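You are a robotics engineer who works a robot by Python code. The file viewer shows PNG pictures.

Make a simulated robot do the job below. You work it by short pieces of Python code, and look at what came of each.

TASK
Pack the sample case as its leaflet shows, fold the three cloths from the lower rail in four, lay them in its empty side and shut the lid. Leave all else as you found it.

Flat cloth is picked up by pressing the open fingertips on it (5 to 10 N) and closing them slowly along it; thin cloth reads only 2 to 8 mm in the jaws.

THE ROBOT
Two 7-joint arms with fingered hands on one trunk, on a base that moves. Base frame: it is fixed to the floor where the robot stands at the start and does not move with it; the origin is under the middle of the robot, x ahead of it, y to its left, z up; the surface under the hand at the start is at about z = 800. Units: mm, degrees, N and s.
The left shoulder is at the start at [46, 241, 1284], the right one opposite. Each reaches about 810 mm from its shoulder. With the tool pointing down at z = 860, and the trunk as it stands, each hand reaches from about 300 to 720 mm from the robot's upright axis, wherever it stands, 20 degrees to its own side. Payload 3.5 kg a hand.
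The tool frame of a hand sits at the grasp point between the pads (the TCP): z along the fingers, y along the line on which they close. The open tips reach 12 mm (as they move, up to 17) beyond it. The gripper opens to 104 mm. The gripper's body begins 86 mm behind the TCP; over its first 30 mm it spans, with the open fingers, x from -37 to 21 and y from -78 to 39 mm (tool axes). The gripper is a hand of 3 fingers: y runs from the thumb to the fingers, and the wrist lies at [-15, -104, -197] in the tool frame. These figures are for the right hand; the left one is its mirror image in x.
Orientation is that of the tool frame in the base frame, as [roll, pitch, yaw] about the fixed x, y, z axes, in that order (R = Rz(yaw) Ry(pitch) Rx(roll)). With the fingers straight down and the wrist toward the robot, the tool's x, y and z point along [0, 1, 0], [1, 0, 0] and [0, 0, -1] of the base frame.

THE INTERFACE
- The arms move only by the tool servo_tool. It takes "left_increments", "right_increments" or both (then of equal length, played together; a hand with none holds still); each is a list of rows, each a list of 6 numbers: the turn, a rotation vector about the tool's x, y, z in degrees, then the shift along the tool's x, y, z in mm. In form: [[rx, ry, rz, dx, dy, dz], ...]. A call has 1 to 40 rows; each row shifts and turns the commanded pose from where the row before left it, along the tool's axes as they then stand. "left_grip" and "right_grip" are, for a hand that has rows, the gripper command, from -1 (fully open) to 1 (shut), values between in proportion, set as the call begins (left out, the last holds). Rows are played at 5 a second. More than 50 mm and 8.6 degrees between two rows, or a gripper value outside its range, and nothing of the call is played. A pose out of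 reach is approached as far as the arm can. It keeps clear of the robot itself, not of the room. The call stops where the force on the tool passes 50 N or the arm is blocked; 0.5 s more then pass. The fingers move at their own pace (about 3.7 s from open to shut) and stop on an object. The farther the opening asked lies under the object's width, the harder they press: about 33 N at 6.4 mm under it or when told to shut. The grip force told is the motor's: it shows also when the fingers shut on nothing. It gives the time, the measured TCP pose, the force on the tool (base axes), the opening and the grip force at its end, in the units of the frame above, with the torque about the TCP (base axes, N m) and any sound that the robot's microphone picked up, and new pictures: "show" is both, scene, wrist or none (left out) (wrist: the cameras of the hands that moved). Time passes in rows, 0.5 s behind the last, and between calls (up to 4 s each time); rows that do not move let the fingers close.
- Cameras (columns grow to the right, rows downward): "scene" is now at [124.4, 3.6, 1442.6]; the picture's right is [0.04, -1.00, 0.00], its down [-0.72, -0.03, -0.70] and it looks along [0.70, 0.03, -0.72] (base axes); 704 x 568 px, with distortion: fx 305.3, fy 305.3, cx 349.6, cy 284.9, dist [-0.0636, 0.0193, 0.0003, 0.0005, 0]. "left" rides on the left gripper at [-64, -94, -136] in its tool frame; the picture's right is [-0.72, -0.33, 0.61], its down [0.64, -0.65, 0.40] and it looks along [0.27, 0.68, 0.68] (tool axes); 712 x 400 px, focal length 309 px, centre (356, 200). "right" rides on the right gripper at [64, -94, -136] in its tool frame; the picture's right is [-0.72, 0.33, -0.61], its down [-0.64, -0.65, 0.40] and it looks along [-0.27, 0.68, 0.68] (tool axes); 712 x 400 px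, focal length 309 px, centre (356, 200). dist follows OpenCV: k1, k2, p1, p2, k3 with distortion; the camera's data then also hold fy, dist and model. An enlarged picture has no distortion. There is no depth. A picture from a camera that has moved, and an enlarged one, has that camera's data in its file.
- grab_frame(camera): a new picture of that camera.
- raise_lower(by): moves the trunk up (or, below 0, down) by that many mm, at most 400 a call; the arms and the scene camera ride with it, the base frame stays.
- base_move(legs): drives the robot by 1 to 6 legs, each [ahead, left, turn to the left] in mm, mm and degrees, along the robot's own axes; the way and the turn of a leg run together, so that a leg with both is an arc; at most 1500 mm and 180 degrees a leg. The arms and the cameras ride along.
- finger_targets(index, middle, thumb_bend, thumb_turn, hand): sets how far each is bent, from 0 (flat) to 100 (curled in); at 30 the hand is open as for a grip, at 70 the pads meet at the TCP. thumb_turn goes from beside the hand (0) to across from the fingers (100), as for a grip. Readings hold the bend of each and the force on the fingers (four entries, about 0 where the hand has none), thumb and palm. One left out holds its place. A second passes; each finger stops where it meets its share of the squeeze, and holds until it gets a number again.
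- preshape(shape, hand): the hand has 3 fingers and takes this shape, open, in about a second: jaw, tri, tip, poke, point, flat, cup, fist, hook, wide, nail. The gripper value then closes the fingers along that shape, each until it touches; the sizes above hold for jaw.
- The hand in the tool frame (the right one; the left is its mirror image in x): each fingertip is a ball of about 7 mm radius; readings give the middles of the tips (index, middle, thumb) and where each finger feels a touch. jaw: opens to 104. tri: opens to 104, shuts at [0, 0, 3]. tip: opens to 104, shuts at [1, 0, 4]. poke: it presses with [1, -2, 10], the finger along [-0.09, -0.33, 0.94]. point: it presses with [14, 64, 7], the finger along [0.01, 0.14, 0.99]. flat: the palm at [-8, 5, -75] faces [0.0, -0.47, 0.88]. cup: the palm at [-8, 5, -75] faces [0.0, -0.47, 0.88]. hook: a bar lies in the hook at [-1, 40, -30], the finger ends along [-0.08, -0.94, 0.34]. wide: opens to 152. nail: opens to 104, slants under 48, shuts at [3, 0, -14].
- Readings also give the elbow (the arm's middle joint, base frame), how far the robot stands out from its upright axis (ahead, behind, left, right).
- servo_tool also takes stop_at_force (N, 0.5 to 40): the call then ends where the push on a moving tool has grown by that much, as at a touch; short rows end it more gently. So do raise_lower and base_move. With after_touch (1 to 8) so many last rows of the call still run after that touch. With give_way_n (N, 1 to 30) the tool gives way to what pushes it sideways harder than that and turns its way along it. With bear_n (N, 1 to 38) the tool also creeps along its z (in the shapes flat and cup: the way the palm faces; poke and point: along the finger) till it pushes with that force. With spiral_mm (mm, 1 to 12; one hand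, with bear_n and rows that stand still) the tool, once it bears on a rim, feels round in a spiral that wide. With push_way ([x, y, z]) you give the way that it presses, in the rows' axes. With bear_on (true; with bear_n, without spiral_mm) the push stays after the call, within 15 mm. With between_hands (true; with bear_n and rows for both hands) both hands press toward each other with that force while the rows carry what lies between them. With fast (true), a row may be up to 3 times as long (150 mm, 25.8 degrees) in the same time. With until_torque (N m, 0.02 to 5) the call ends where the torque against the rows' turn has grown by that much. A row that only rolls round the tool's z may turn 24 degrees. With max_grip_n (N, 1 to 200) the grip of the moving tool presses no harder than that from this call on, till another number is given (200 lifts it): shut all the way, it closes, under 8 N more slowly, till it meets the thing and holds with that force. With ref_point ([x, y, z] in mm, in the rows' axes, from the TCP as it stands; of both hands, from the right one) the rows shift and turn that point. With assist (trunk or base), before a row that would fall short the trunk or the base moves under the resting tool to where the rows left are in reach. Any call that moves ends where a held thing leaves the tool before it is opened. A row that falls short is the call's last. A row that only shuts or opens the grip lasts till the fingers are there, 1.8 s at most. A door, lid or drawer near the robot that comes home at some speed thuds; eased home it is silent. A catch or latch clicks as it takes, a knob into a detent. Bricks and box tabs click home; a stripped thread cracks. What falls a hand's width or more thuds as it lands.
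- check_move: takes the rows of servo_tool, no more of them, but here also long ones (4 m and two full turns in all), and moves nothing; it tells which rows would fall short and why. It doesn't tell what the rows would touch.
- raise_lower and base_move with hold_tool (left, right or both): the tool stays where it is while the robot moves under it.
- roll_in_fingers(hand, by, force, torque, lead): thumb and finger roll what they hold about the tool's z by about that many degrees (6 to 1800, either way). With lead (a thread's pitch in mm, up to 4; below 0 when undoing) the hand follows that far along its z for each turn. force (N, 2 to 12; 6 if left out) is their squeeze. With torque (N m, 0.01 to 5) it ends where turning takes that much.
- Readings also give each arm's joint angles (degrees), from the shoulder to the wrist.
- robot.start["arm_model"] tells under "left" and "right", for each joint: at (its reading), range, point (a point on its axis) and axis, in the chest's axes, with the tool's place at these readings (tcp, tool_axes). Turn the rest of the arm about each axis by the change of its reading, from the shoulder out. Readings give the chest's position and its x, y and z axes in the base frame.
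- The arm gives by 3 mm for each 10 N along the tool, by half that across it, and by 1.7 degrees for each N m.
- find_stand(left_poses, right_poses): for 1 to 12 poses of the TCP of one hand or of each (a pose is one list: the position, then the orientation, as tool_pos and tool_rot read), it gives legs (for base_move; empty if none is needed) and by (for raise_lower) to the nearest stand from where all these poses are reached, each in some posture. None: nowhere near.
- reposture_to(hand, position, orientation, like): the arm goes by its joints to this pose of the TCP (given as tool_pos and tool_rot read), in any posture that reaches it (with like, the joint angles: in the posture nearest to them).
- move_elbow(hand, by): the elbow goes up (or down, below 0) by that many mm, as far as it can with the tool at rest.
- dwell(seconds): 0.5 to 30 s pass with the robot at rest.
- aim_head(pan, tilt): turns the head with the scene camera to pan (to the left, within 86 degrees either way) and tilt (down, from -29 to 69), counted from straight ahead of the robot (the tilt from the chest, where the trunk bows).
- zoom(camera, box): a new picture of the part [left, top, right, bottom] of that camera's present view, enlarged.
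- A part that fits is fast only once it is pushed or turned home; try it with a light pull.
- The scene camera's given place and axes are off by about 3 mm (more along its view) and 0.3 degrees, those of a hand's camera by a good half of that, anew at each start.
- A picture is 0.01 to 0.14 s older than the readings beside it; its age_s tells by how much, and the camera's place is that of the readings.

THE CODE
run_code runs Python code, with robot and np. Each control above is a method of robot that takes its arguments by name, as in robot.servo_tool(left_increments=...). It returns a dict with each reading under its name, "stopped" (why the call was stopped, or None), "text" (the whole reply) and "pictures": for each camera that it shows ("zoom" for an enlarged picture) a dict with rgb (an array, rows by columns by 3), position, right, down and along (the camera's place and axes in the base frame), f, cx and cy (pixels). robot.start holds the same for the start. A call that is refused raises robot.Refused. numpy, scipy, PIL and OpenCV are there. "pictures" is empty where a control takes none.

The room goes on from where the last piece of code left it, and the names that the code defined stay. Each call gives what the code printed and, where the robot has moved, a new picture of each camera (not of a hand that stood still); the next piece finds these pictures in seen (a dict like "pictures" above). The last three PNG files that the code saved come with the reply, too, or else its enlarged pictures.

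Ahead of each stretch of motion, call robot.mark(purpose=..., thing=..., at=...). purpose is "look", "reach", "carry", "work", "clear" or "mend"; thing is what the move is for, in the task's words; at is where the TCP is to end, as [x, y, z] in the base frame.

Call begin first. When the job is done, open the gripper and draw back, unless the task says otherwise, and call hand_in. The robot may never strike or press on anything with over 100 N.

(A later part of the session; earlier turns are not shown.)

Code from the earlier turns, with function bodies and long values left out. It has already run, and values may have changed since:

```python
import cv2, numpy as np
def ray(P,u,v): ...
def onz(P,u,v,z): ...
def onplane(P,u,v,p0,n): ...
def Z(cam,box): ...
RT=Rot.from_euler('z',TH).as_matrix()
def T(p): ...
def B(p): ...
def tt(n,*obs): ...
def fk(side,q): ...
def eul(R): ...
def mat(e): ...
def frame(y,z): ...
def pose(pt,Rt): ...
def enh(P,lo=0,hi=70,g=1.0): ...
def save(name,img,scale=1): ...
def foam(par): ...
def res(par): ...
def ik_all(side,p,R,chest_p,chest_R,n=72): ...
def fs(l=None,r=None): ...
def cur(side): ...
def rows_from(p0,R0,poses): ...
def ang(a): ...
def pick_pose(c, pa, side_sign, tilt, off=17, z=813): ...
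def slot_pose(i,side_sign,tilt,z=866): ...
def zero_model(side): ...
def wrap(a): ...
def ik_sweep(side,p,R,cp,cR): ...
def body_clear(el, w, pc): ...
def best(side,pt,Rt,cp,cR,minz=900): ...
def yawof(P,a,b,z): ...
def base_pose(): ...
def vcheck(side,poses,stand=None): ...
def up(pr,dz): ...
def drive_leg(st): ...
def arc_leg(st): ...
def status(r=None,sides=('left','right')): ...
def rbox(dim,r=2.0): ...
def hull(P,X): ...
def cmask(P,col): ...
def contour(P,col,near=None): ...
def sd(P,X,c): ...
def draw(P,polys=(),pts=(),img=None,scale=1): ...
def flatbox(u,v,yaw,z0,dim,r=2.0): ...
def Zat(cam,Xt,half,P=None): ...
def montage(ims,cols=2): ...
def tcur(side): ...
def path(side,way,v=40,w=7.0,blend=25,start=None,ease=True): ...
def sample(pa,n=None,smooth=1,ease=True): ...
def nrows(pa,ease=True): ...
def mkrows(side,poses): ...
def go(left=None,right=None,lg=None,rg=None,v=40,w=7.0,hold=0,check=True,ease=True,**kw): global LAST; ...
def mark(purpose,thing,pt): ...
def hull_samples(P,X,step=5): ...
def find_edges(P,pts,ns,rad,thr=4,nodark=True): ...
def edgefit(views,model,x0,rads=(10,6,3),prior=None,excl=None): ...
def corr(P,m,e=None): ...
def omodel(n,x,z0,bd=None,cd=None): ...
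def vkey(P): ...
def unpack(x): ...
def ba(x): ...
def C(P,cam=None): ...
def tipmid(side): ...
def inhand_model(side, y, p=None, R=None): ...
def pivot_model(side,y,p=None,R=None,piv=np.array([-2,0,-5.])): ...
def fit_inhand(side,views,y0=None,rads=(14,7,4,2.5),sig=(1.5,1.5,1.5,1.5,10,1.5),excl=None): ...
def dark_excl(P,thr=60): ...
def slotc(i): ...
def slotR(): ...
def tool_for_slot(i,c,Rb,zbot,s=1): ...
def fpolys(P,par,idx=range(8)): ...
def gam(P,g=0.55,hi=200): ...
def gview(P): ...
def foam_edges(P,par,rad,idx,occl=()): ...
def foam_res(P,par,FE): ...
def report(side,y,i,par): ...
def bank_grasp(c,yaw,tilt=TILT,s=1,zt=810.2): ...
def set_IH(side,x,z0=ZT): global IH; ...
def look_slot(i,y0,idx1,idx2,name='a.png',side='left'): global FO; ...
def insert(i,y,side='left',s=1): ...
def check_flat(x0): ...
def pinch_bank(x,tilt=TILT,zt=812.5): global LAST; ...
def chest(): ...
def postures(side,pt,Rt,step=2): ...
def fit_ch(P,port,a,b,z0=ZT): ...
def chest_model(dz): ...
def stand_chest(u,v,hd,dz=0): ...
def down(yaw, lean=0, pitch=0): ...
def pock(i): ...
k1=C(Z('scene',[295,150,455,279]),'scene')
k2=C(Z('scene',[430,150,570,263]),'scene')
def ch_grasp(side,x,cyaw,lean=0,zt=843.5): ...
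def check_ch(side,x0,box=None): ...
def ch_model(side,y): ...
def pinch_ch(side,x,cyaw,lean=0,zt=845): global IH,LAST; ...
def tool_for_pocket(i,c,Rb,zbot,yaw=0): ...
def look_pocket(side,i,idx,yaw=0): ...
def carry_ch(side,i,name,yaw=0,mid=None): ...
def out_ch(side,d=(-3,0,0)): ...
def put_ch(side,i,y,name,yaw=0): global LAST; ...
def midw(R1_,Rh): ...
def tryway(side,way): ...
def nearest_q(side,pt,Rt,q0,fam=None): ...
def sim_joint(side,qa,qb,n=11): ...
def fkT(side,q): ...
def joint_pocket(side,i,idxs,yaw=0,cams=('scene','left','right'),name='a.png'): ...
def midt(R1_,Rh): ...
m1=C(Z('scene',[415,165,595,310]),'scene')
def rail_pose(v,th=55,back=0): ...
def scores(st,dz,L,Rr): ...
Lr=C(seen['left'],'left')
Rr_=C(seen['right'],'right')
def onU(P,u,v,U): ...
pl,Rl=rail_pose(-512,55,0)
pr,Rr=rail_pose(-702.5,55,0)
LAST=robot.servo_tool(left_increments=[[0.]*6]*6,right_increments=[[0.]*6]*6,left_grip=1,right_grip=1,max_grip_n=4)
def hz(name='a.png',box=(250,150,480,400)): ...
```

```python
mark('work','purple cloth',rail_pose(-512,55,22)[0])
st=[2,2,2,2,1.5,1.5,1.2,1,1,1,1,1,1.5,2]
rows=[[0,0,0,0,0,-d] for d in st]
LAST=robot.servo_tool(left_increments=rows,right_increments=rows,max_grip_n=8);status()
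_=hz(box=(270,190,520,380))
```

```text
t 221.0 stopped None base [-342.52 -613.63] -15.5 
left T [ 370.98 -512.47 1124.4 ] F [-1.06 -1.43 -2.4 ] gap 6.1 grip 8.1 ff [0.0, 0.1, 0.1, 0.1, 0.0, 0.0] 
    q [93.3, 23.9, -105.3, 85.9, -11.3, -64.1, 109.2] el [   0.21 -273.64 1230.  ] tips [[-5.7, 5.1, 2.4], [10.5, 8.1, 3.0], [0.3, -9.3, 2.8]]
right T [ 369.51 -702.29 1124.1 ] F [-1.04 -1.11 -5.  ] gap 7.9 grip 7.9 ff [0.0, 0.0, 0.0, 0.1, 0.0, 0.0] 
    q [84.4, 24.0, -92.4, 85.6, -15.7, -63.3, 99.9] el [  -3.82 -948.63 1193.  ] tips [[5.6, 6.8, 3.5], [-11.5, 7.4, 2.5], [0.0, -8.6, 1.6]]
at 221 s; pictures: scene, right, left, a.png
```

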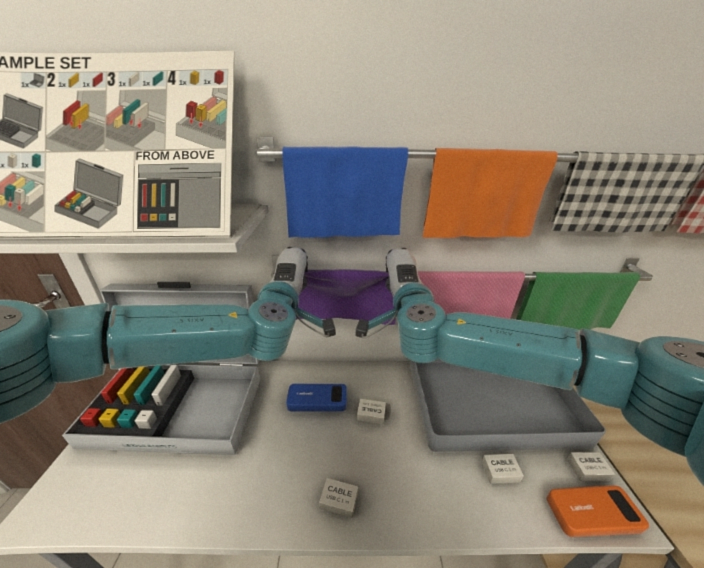

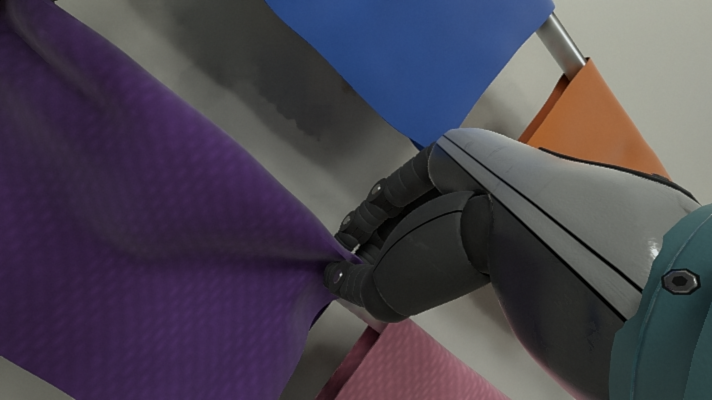

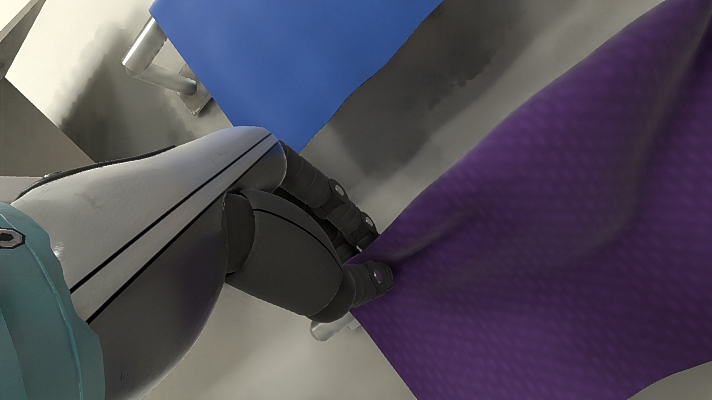

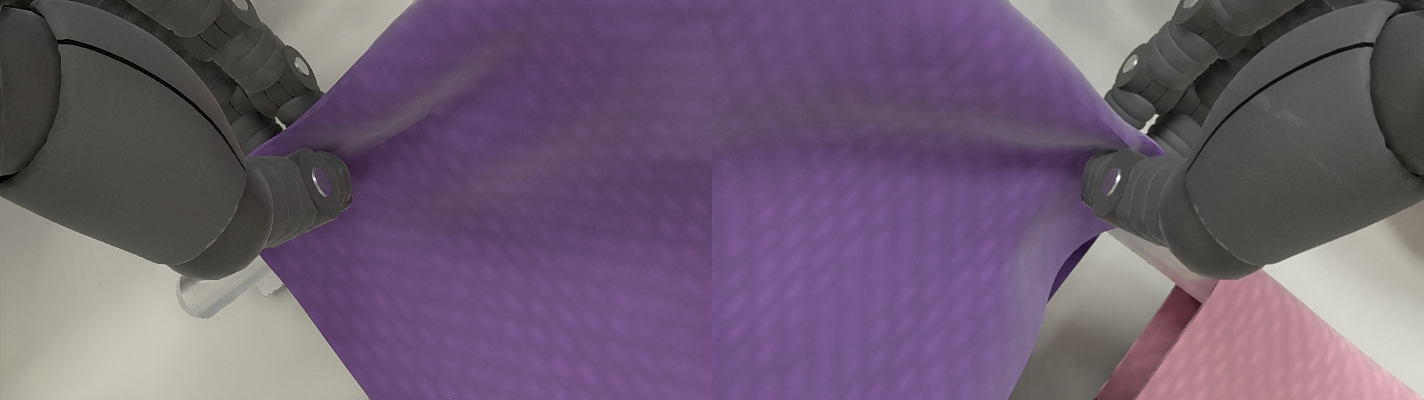

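```python
def both(way,vc,half,**kw):
    L=[([w[0],vc+half,w[1]],down(0,0,w[2]))+tuple(w[3:]) for w in way];Rr=[([w[0],vc-half,w[1]],down(0,0,w[2]))+tuple(w[3:]) for w in way]
    return go(left=L,right=Rr,**kw)
mark('carry','purple cloth',[230,-512,1160])
both([(335,1150,55,12),(285,1168,50,18),(225,1160,42,18)],-607.3,95.5,max_grip_n=20,hold=3);status()
```

```text
t 224.0 stopped None base [-342.52 -613.63] -15.5 
left T [ 224.16 -511.68 1160.  ] F [-0.98 -1.72 -1.5 ] gap 0.0 grip 20.1 ff [0.1, 0.0, 0.0, 0.0, 0.0, 0.0] 
    q [102.8, 34.8, -100.3, 123.4, 12.3, -86.3, 97.8] el [ -24.21 -222.27 1277.  ] tips [[-5.4, 3.3, 3.9], [10.2, 4.2, 4.3], [1.3, -10.9, 3.4]]
right T [ 225.51 -703.43 1159.8 ] F [-0.85  0.08 -4.2 ] gap 2.3 grip 20.2 ff [0.0, 0.0, 0.0, 0.0, 0.1, 0.0] 
    q [90.8, 34.1, -87.3, 122.5, 8.0, -88.6, 87.6] el [ -20.71 -996.79 1228.  ] tips [[2.2, 6.3, 3.9], [-10.8, 5.6, 2.2], [-1.1, -9.3, 2.3]]
at 224 s; pictures: scene, right, left
```

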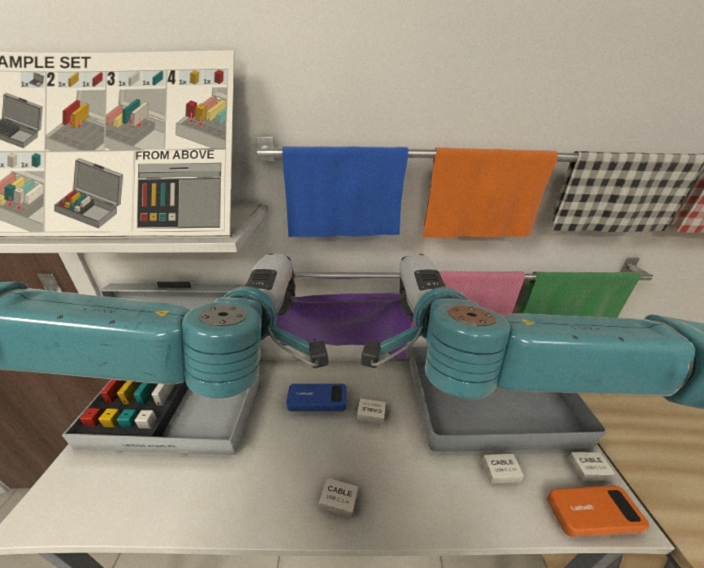

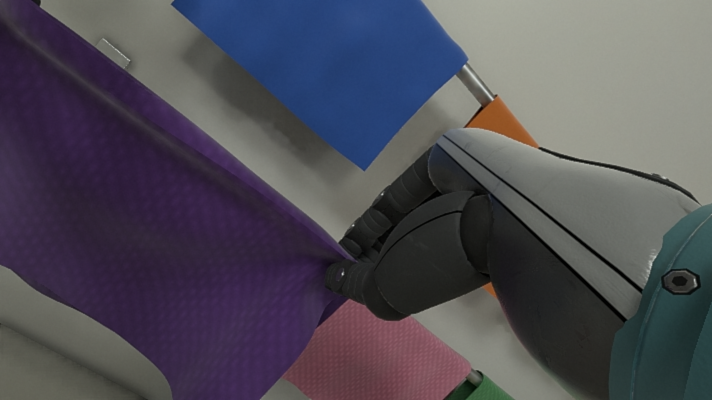

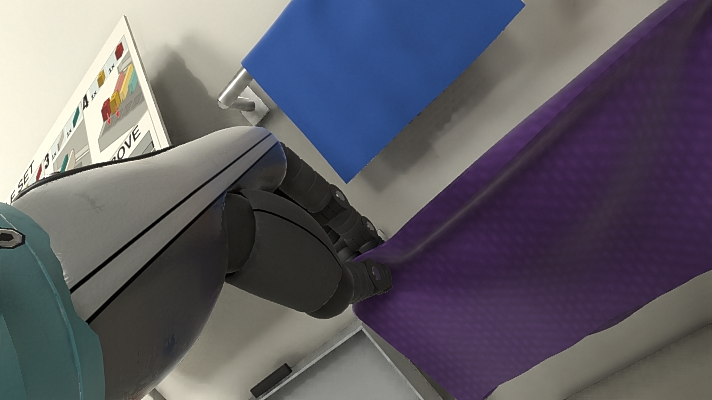

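```python
a=C(robot.grab_frame(camera='left')['pictures']['left'],'left');b=C(robot.grab_frame(camera='right')['pictures']['right'],'right');c=C(Z('scene',[250,260,440,413]),'scene')
save('a.png',montage([gam(a,0.6),gam(b,0.6),gam(c,0.6)]))
for p in [(490,398),(560,350),(640,305),(710,268)]: print('L',onU(a,*p,230))
for p in [(2,268),(50,298),(120,335),(170,385),(270,398)]: print('R',onU(b,*p,230))
```

```text
L [ 230.   -507.74 1048.08]
L [ 230.   -557.98 1052.68]
L [ 230.   -603.92 1052.46]
L [ 230.   -638.36 1051.23]
R [ 230.   -578.87 1051.3 ]
R [ 230.   -603.33 1050.11]
R [ 230.   -640.73 1051.53]
R [ 230.   -679.59 1040.23]
R [ 230.   -731.47 1064.42]
at 227 s; pictures: a.png
```

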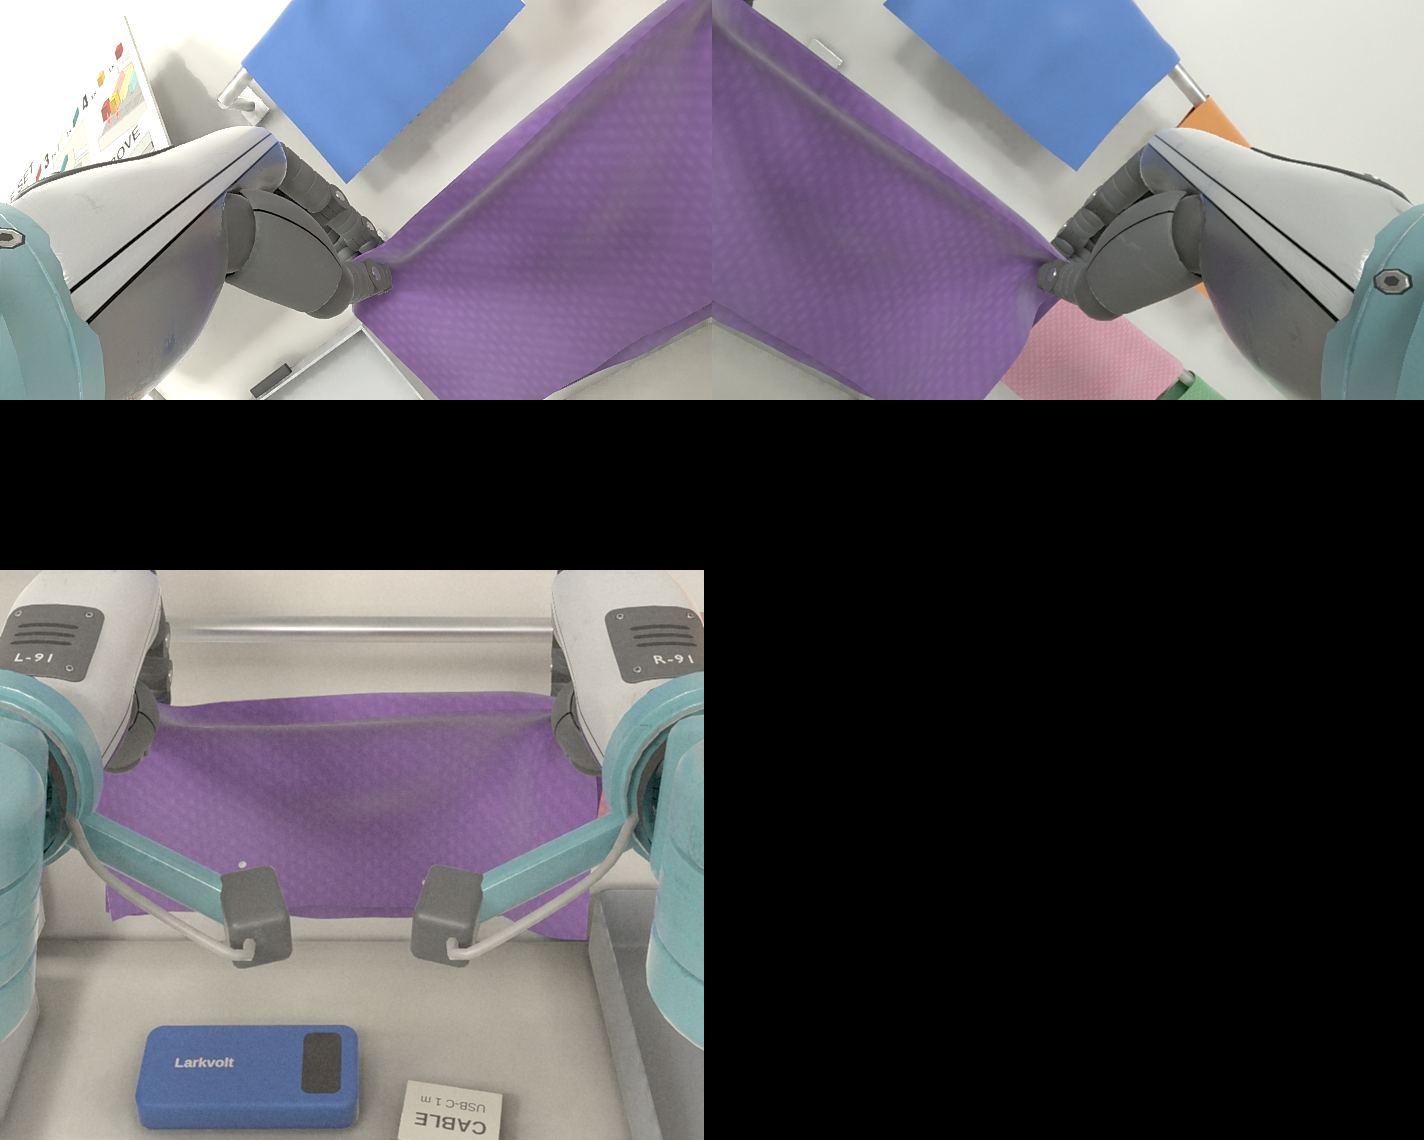

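```python
SLAY=(-440,-405,-15.3)
print(scores(SLAY,140,[([148,-310,950],down(0,0,32)),([12,-310,822],down(0,0,28)),([38,-405,810],down(-90))],[([148,-500,950],down(0,0,32)),([12,-500,822],down(0,0,28)),([132,-405,810],down(90))]))
mark('carry','purple cloth',[148,-310,1010])
both([(240,1010,34,25)],-607.3,95.5)
LAST=robot.base_move(legs=[arc_leg(SLAY)]);status()
LAST=robot.aim_head(pan=0,tilt=48)
```

```text
([40, 35, 40], [40, 35, -99])
t 230.9 stopped None base [-441.71 -401.9 ] -15.1 
left T [ 141.98 -297.69 1010.  ] F [-1.32 -1.61 -1.5 ] gap 0.0 grip 20.1 ff [0.0, 0.0, 0.0, 0.0, 0.0, 0.0] 
    q [89.0, 30.9, -108.7, 110.9, 2.6, -77.7, 105.4] el [-113.64  -27.98 1209.  ] tips [[-5.4, 3.3, 3.9], [9.5, 5.3, 3.8], [0.1, -8.7, 3.1]]
right T [ 141.27 -489.47 1010.5 ] F [-0.97  0.15 -3.  ] gap 2.3 grip 19.7 ff [0.1, 0.0, 0.0, 0.1, 0.0, 0.0] 
    q [78.4, 31.3, -96.0, 110.3, -1.2, -79.1, 95.4] el [-123.41 -772.96 1166.  ] tips [[2.2, 6.3, 3.9], [-10.8, 5.6, 2.2], [-1.1, -9.3, 2.3]]
at 232 s; pictures: scene, right, left
```

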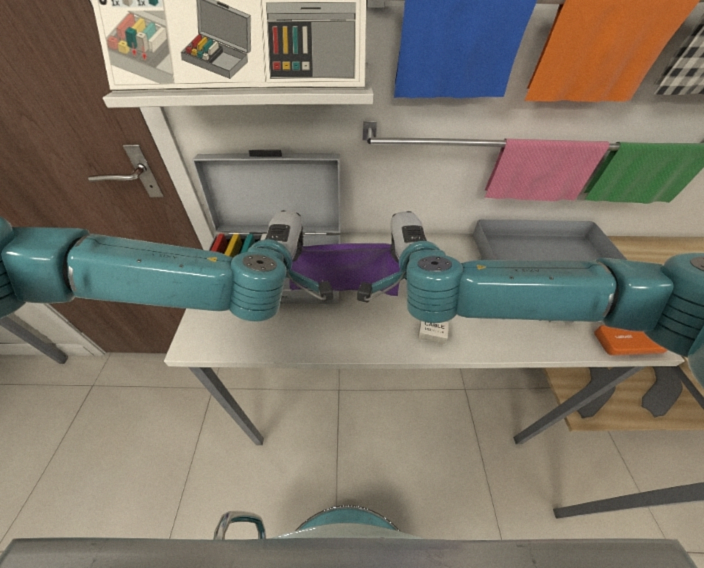

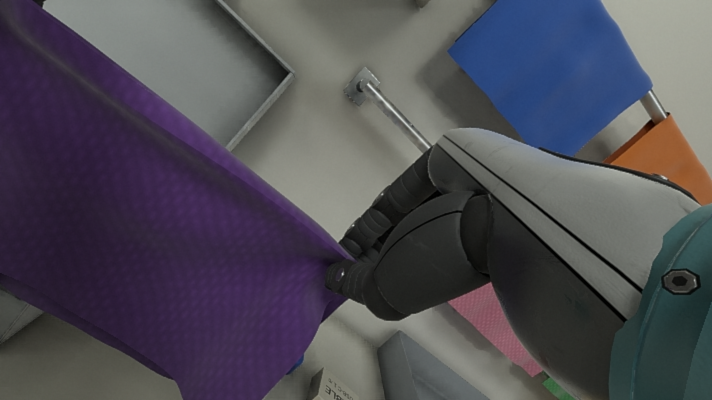

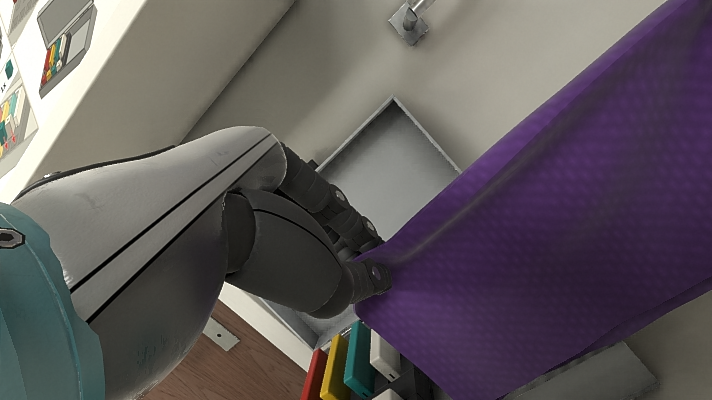

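```python
a=C(robot.grab_frame(camera='left')['pictures']['left'],'left');b=C(robot.grab_frame(camera='right')['pictures']['right'],'right');c=C(Z('scene',[270,215,430,344]),'scene')
save('a.png',montage([gam(a,0.6),gam(b,0.6),gam(c,0.6)]))
```

```text
at 233 s; pictures: a.png
```

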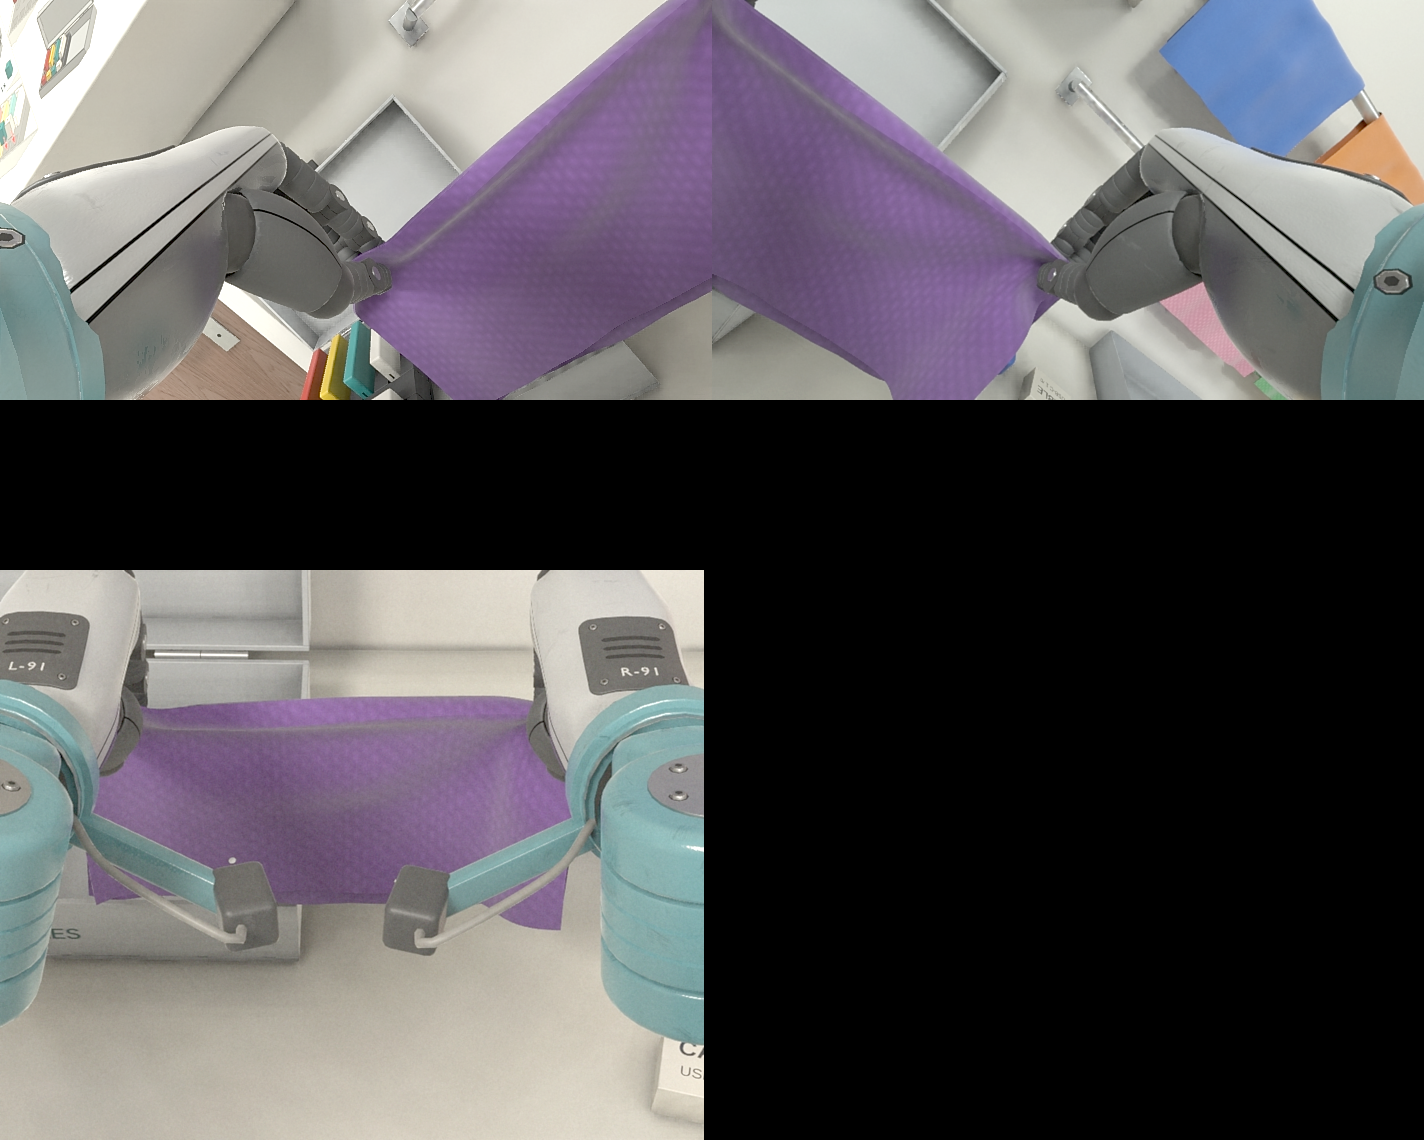

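```python
for sp,lp in [((250,326),((560,362),(690,289))),((310,331),((600,340),(711,282)))]:
    o,d1=ray(a,*lp[0]);_,d2=ray(a,*lp[1]);print(T(onplane(c,*sp,o,np.cross(d1,d2))))
for U in (130,145,160): print(U,onU(c,330,326,U),onU(a,690,287,U),onU(b,60,310,U))
```

```text
[ 168.7  -351.67  852.82]
[ 231.43 -381.91  775.74]
130 [ 130.   -396.12  897.81] [ 130.   -413.42  901.18] [ 130.   -399.39  898.91]
145 [ 145.   -395.87  880.47] [ 145.   -418.6   883.11] [ 145.   -396.22  880.9 ]
160 [ 160.   -395.61  863.13] [ 160.   -423.78  865.04] [ 160.   -393.05  862.89]
at 233 s; pictures: none, as the robot has not moved
```

```python
VC=-400;mark('work','purple cloth',[12,VC+95,821])
both([(150,965,34,20),(146,953,34,12),(122,937,33,14),(22,832,28,16),(10,821,26,8)],VC,96,hold=1);status()
a=C(robot.grab_frame(camera='left')['pictures']['left'],'left');b=C(robot.grab_frame(camera='right')['pictures']['right'],'right');c=C(Z('scene',[260,270,440,415]),'scene')
save('a.png',gam(c,0.6))
```

```text
t 236.6 stopped None base [-441.65 -402.09] -15.1 
left T [   9.98 -304.04  821.4 ] F [-0.25 -0.59  0.8 ] gap 0.0 grip 19.9 ff [0.0, 0.1, 0.0, 0.0, 0.0, 0.0] 
    q [64.9, 26.4, -119.1, 108.1, -15.7, -86.2, 117.9] el [-148.62  -47.92 1095.  ] tips [[-5.4, 3.3, 3.9], [9.5, 5.3, 3.8], [0.1, -8.7, 3.1]]
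right T [   9.79 -495.48  820.9 ] F [-0.36 -0.2  -1.7 ] gap 2.3 grip 20.1 ff [0.1, 0.0, 0.0, 0.1, 0.0, 0.0] 
    q [55.9, 29.5, -108.2, 107.9, -21.1, -83.8, 109.4] el [-176.22 -765.63 1067.  ] tips [[2.2, 6.3, 3.9], [-10.8, 5.6, 2.2], [-1.1, -9.3, 2.3]]
at 237 s; pictures: scene, right, left, a.png
```

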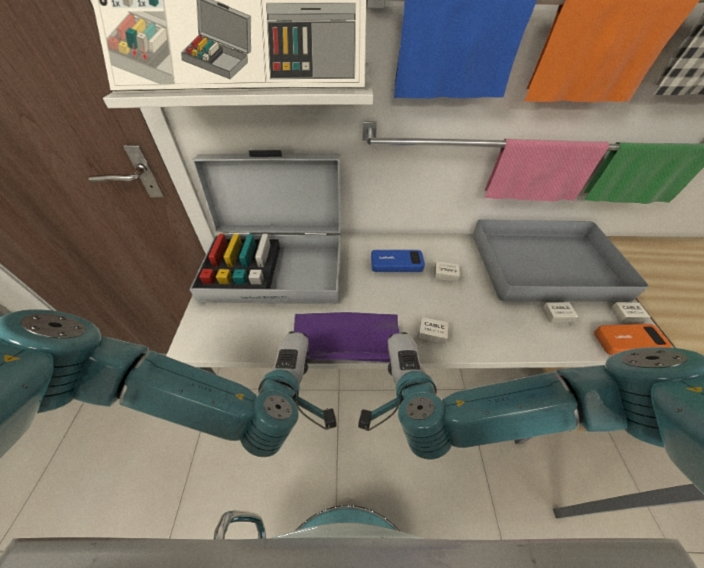

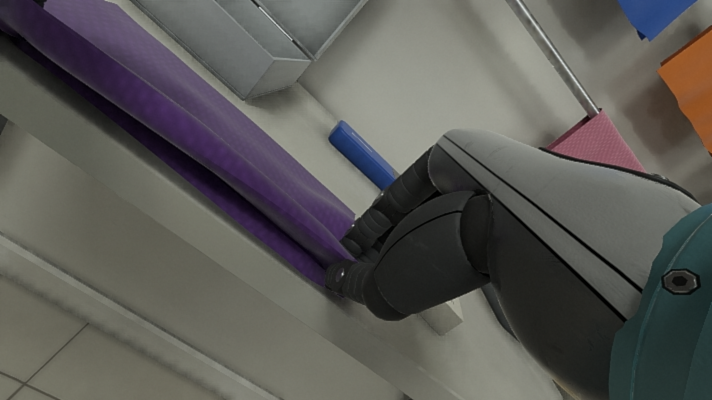

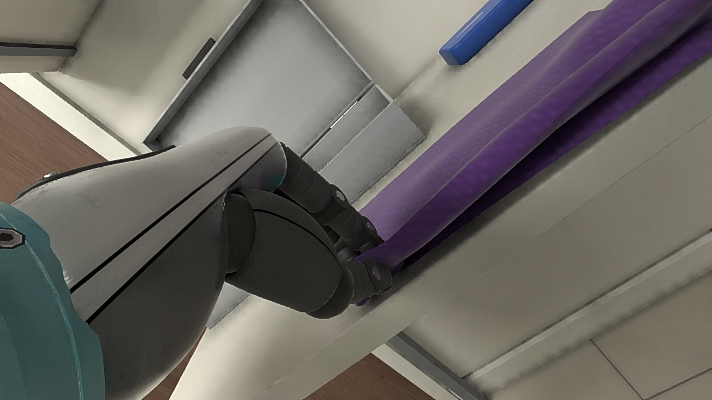

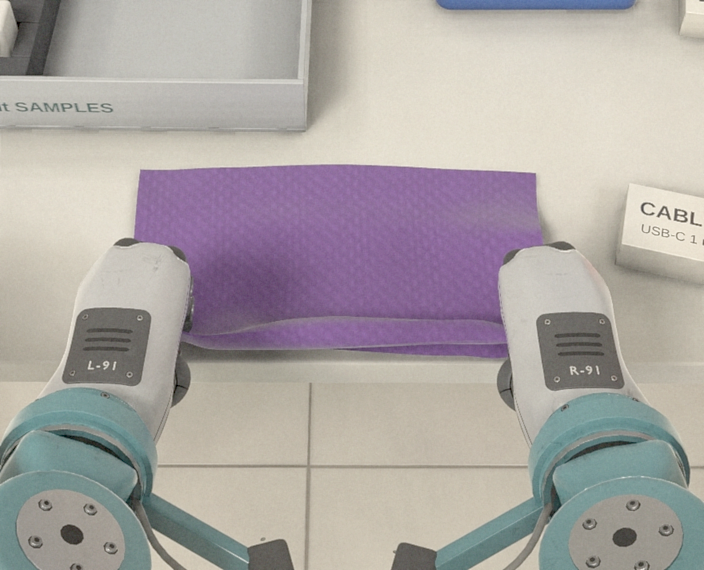

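```python
for p in [(140,170),(340,165),(537,173),(340,349),(420,353),(490,357)]: print(T(onz(c,*p,803)))
a=C(Z('left',[340,0,712,300]),'left');b=C(Z('right',[0,0,372,300]),'right');c2=C(Z('scene',[340,300,420,365]),'scene')
save('a.png',montage([gam(a,0.5),gam(b,0.5),gam(c2,0.6)]))
```

```text
[ 131.82 -273.65  803.  ]
[ 136.29 -400.09  803.  ]
[ 130.57 -524.73  803.  ]
[   8.04 -400.9   803.  ]
[   5.72 -445.85  803.  ]
[   3.39 -485.    803.  ]
at 237 s; pictures: a.png
```

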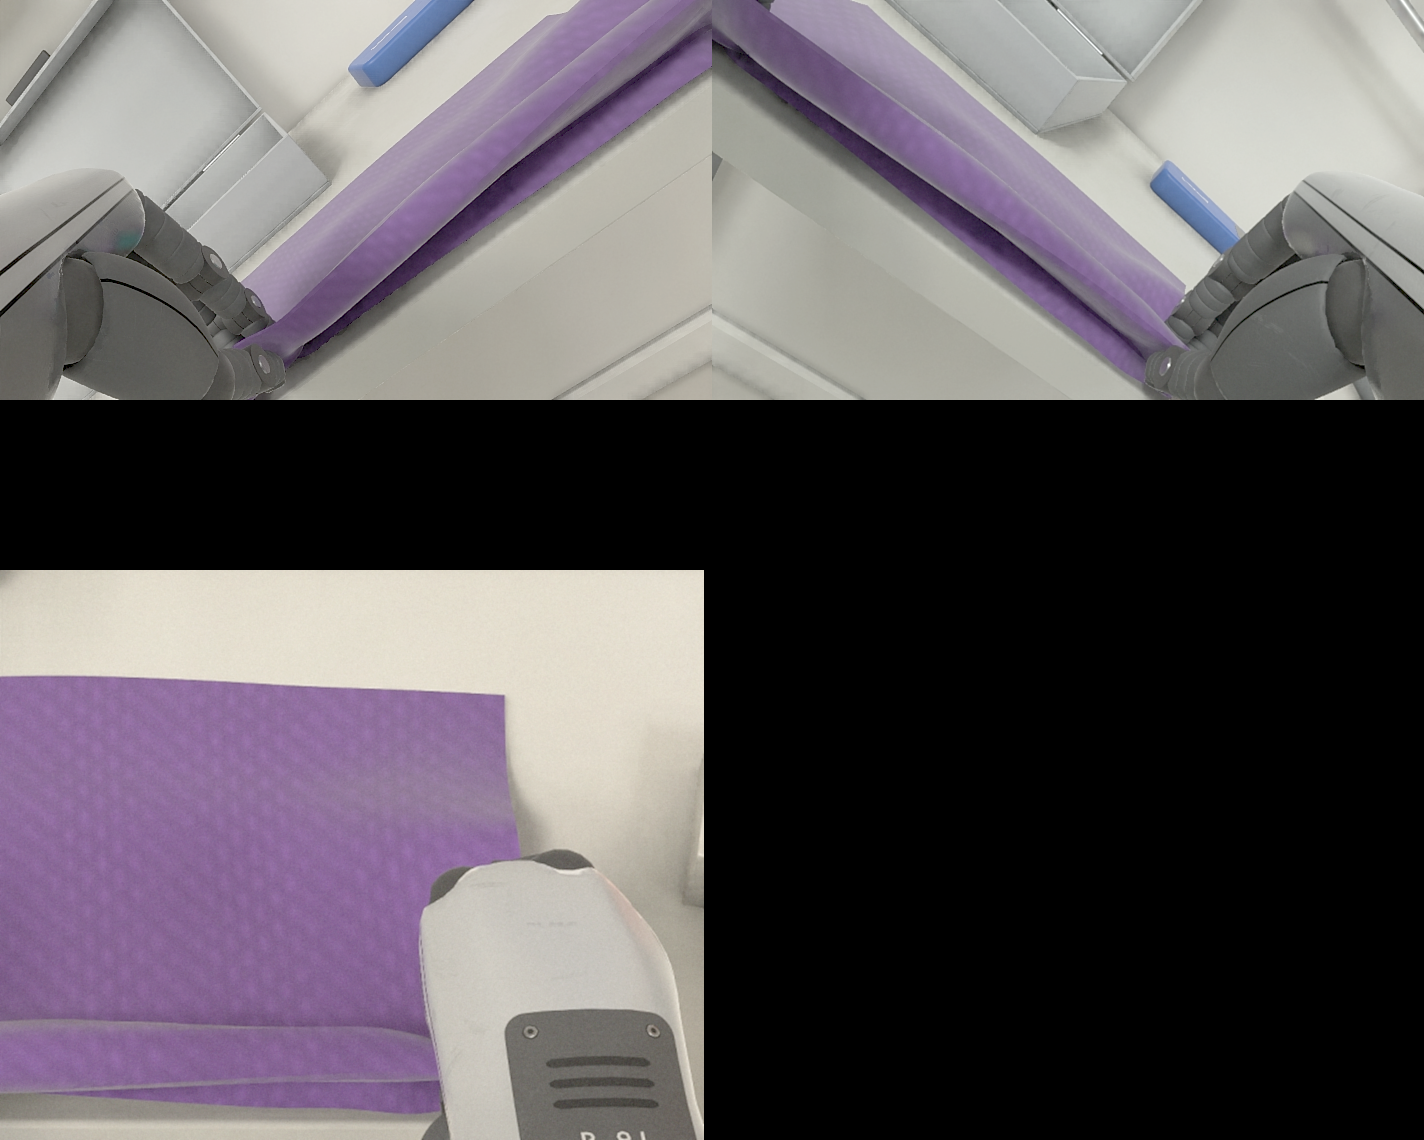

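```python
mark('clear','purple cloth',[-10,VC+96,880])
both([(9,822,26)],VC,96,lg=0.35,rg=0.35,hold=5)
both([(2,840,24,8),(-5,900,15,20)],VC,105,ease=False);status()
c=C(Z('scene',[270,285,430,414]),'scene');save('a.png',gam(c,0.6),2)
```

```text
t 239.6 stopped None base [-441.65 -402.09] -15.1 
left T [  -5.72 -294.76  900.4 ] F [-0.12  0.07 -1.6 ] gap 33.8 grip 0.0 ff [0.1, 0.0, 0.1, 0.1, 0.0, 0.0] 
    q [76.2, 33.6, -111.8, 125.9, 5.9, -88.4, 107.7] el [-136.99  -14.67 1151.  ] tips [[-5.9, 24.6, 3.4], [10.9, 24.0, 4.1], [-0.4, -24.8, 2.6]]
right T [  -5.89 -504.85  900.4 ] F [-0.28 -0.49 -1.5 ] gap 33.3 grip 0.0 ff [0.1, 0.0, 0.0, 0.1, 0.0, 0.0] 
    q [65.6, 36.0, -100.6, 125.9, 1.5, -89.2, 98.3] el [-159.79 -795.35 1115.  ] tips [[6.3, 24.2, 2.8], [-11.5, 23.9, 4.1], [-0.2, -24.5, 3.1]]
at 240 s; pictures: scene, right, left, a.png
```

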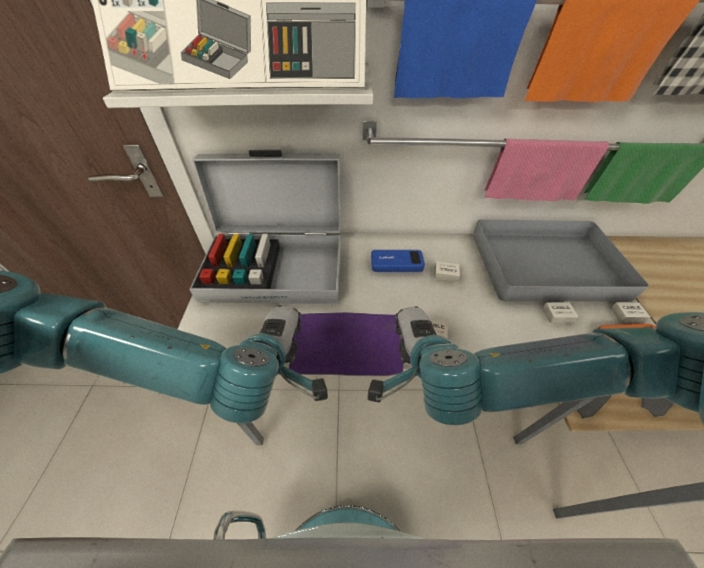

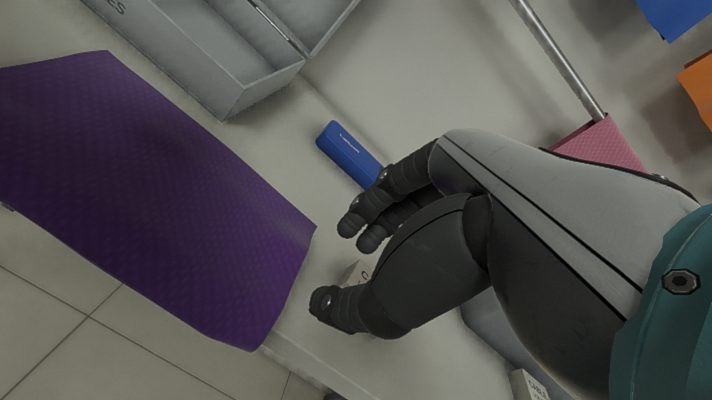

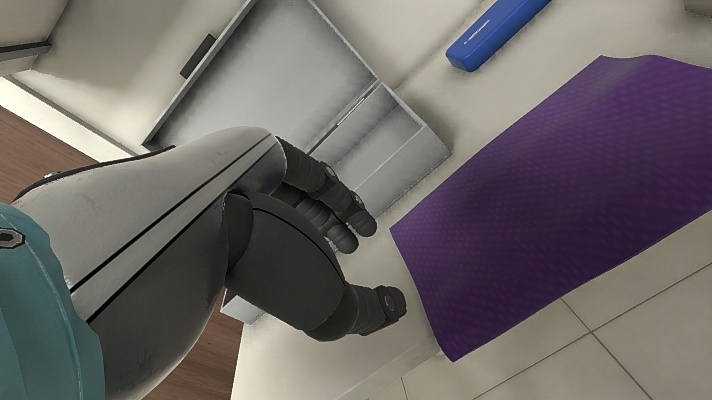

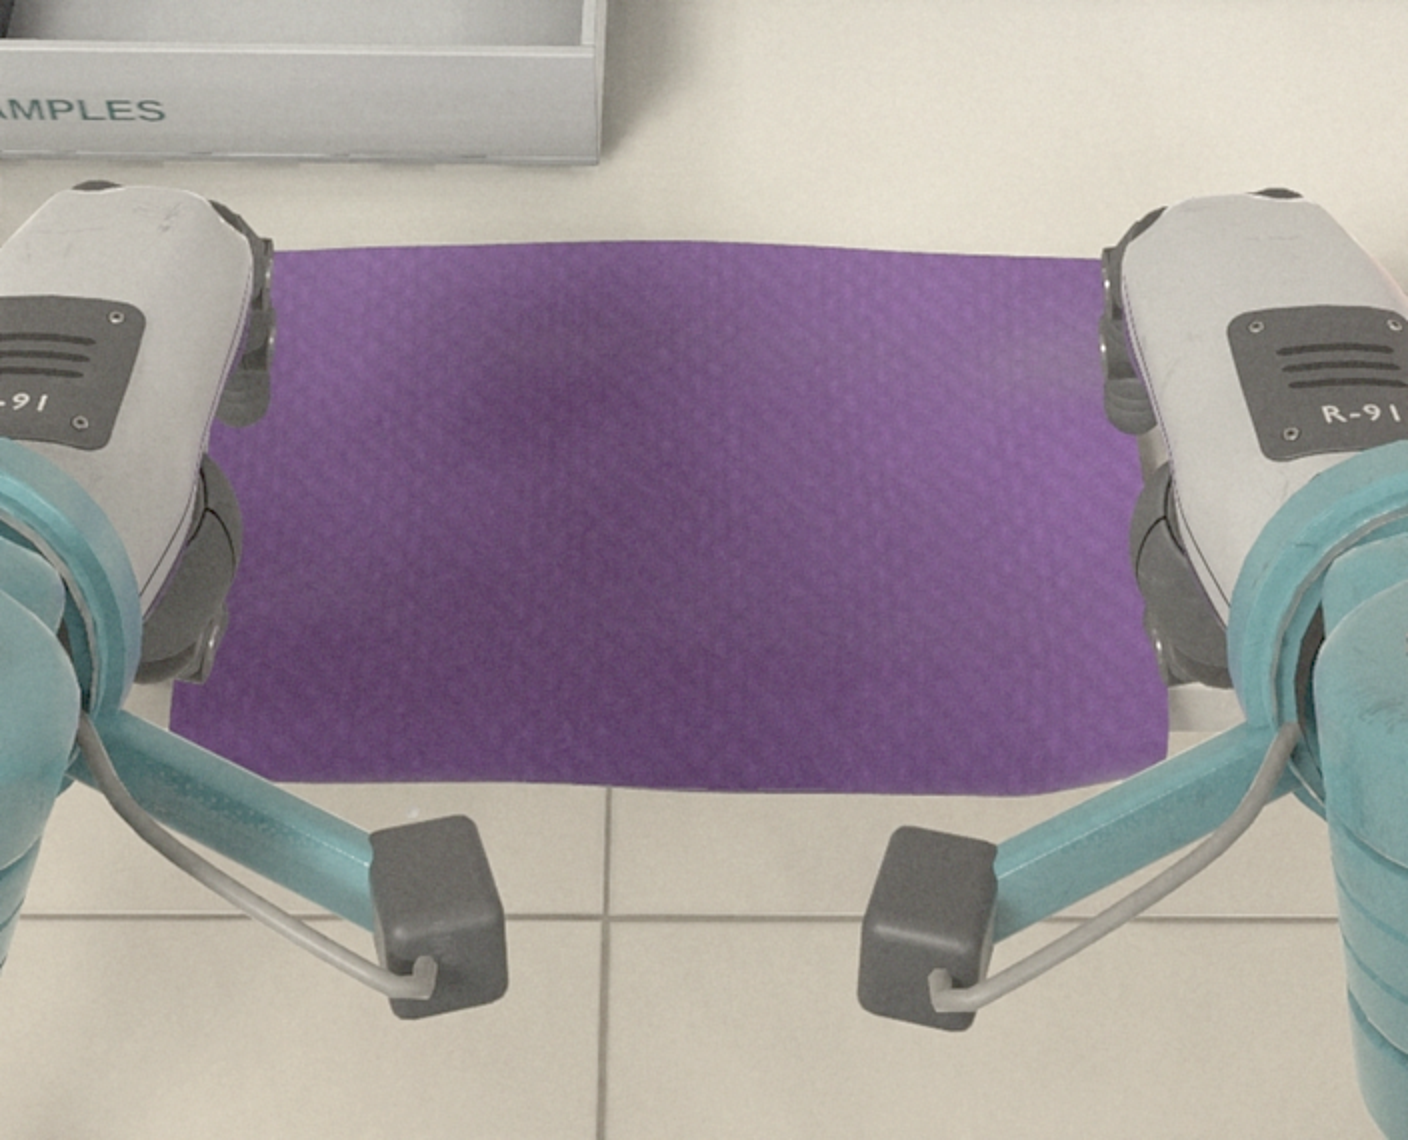

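```python
a0=C(seen['left'],'left');b0=C(seen['right'],'right')
tt('far L',(a0,389,229),(b0,106,50));tt('far R',(a0,601,55),(b0,317,226))
for P,p in [(a0,(453,362)),(a0,(560,297)),(a0,(700,212)),(b0,(252,351)),(b0,(120,281)),(b0,(5,203))]: print([T(onz(P,*p,z)) for z in (795,805)])
for p in [(350,391),(255,367),(550,397)]: print('scene',T(onz(c,*p,800)))
print('edge',T(onz(a0,400,357,800.8)),T(onz(b0,300,364,800.8)),T(onz(c,600,343,800.8)))
a=C(Z('left',[370,30,712,380]),'left');a1=C(Z('left',[560,30,712,130]),'left');b1=C(Z('right',[200,200,380,370]),'right');a2=C(Z('left',[350,210,520,380]),'left')
def purp(P):
    g=cv2.GaussianBlur(P['rgb'].astype(np.float32),(0,0),1.2);return enh({'rgb':g},15,130,0.9)
save('a.png',montage([purp(a),purp(a1),purp(b1),purp(a2)]))
```

```text
far L [ 130.84 -272.59  802.67] [0.1, 0.1]
far R [ 124.63 -519.08  806.23] [0.1, 0.1]
[array([ -20.68, -276.47,  795.  ]), array([ -25.89, -280.39,  805.  ])]
[array([ -21.65, -359.48,  795.  ]), array([ -26.81, -359.49,  805.  ])]
[array([ -22.66, -444.38,  795.  ]), array([ -27.78, -440.4 ,  805.  ])]
[array([ -16.69, -516.48,  795.  ]), array([ -22.2 , -512.99,  805.  ])]
[array([ -23.69, -421.99,  795.  ]), array([ -28.87, -422.97,  805.  ])]
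[array([ -20.91, -351.27,  795.  ]), array([ -26.22, -355.6 ,  805.  ])]
scene [ -24.47 -406.82  800.  ]
scene [ -12.12 -360.19  800.  ]
scene [ -27.27 -503.56  800.  ]
edge [   0.63 -239.7   800.8 ] [  -9.05 -552.91  800.8 ] [   0.81 -531.16  800.8 ]
at 240 s; pictures: a.png
```

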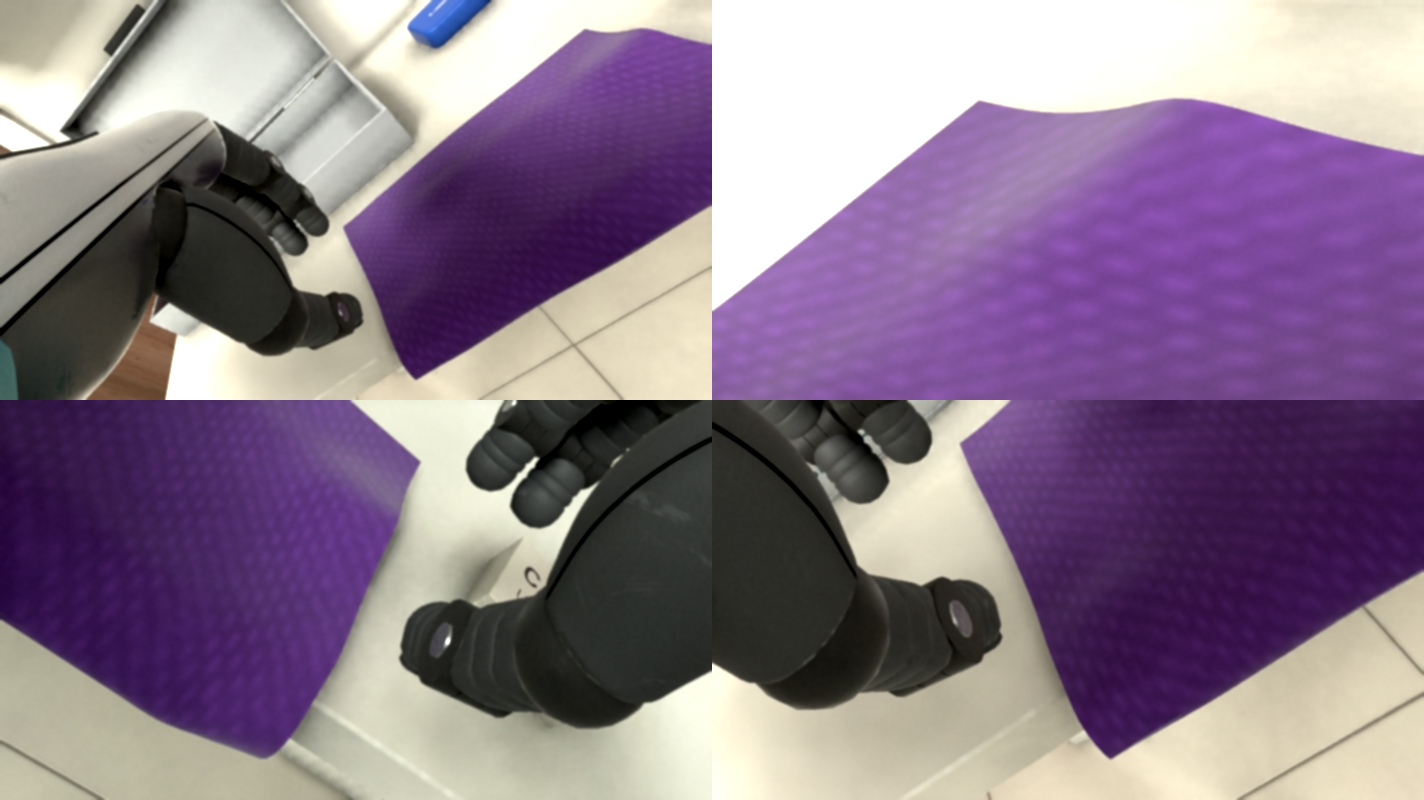

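```python
PLs=[([17,-398,806],down(-90)),([17,-398,960],down(-90)),([226,-345,950],down(-90)),([226,-255,825],down(-90))]
PRs=[([90,-398,806],down(90)),([90,-398,960],down(90)),([299,-345,950],down(90)),([299,-255,825],down(90))]
resu=[]
for dz in (60,100,140):
 for u in (-280,-310,-340):
  for v in range(-420,-219,40):
    for hd in (-20,-15,-10,-5,0):
        a_,b_=scores((u,v,hd),dz,PLs,PRs);resu.append((min(a_+b_),dz,u,v,hd,a_,b_))
for dz in (60,100,140):
    for x_ in sorted([r for r in resu if r[1]==dz],key=lambda a:-a[0])[:4]: print(x_)
```

```text
(20, 60, -280, -220, -20, [27, 25, 33, 47], [29, 20, 39, 23])
(18, 60, -310, -300, -10, [31, 30, 26, 38], [27, 18, 42, 19])
(17, 60, -310, -260, -10, [24, 23, 19, 32], [26, 17, 44, 27])
(17, 60, -310, -220, -15, [22, 21, 21, 35], [32, 23, 35, 17])
(19, 100, -280, -220, -15, [22, 21, 23, 35], [33, 19, 42, 22])
(14, 100, -280, -300, -10, [32, 29, 29, 39], [28, 14, 48, 22])
(14, 100, -280, -260, -15, [29, 28, 31, 42], [32, 19, 41, 14])
(14, 100, -280, -260, -10, [24, 23, 22, 33], [28, 14, 50, 30])
(14, 140, -280, -300, -5, [26, 26, 17, 22], [32, 14, 50, 19])
(10, 140, -280, -380, 0, [35, 31, 21, 12], [31, 13, 51, 10])
(10, 140, -280, -220, -10, [16, 16, 10, 20], [37, 19, 44, 17])
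(9, 140, -280, -340, 0, [28, 28, 14, 9], [29, 11, 55, 24])
at 240 s; pictures: none, as the robot has not moved
```

```python
SC=(-285,-300,-5)
mark('reach','purple cloth',[17,-398,850])
LAST=robot.base_move(legs=[arc_leg(SC)]);status()
wl=[([70,-250,895],down(-45,0,5)),([17,-398,850],down(-90))];wr=[([150,-400,895],down(45,0,5)),([90,-398,850],down(90))]
r=go(left=wl,right=wr,lg=0.15,rg=0.15,hold=1);status()
```

```text
t 241.4 stopped None base [-280.06 -298.89] -5.3 
left T [ 126.79 -120.1   899.9 ] F [-0.35  0.53 -1.1 ] gap 33.8 grip 0.0 ff [0.0, 0.0, 0.1, 0.0, 0.0, 0.0] 
    q [76.1, 33.5, -111.8, 125.7, 5.8, -88.4, 107.8] el [ -50.71  132.31 1151.  ] tips [[-5.9, 24.6, 3.4], [10.9, 24.0, 4.1], [-0.4, -24.8, 2.6]]
right T [ 162.59 -326.78  900.2 ] F [-0.31 -0.39 -1.  ] gap 33.3 grip 0.1 ff [0.0, 0.1, 0.1, 0.0, 0.1, 0.0] 
    q [65.7, 36.0, -100.3, 125.8, 2.3, -89.1, 98.1] el [  60.93 -639.59 1115.  ] tips [[6.3, 24.2, 2.8], [-11.5, 23.9, 4.1], [-0.2, -24.5, 3.1]]
t 245.2 stopped None base [-279.63 -298.57] -5.3 
left T [  17.8 -397.8  849.9] F [-0.82  0.71  0.  ] gap 42.7 grip 0.1 ff [0.1, 0.0, 0.1, 0.1, 0.0, 0.0] 
    q [96.7, -12.5, -132.0, 94.6, 65.0, -12.1, 28.3] el [  31.99  -86.63 1236.  ] tips [[-6.2, 28.8, 4.7], [11.4, 28.4, 3.7], [0.7, -30.3, 3.2]]
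right T [  90.04 -398.46  849.8 ] F [ 0.05 -0.19  0.2 ] gap 42.7 grip 0.1 ff [0.0, 0.0, 0.0, 0.0, 0.0, 0.0] 
    q [103.9, 44.5, -146.3, 116.6, 78.1, -6.3, -10.7] el [  73.07 -683.96 1258.  ] tips [[6.1, 29.5, 3.6], [-11.0, 28.9, 4.1], [0.5, -29.5, 3.0]]
at 245 s; pictures: scene, right, left
```

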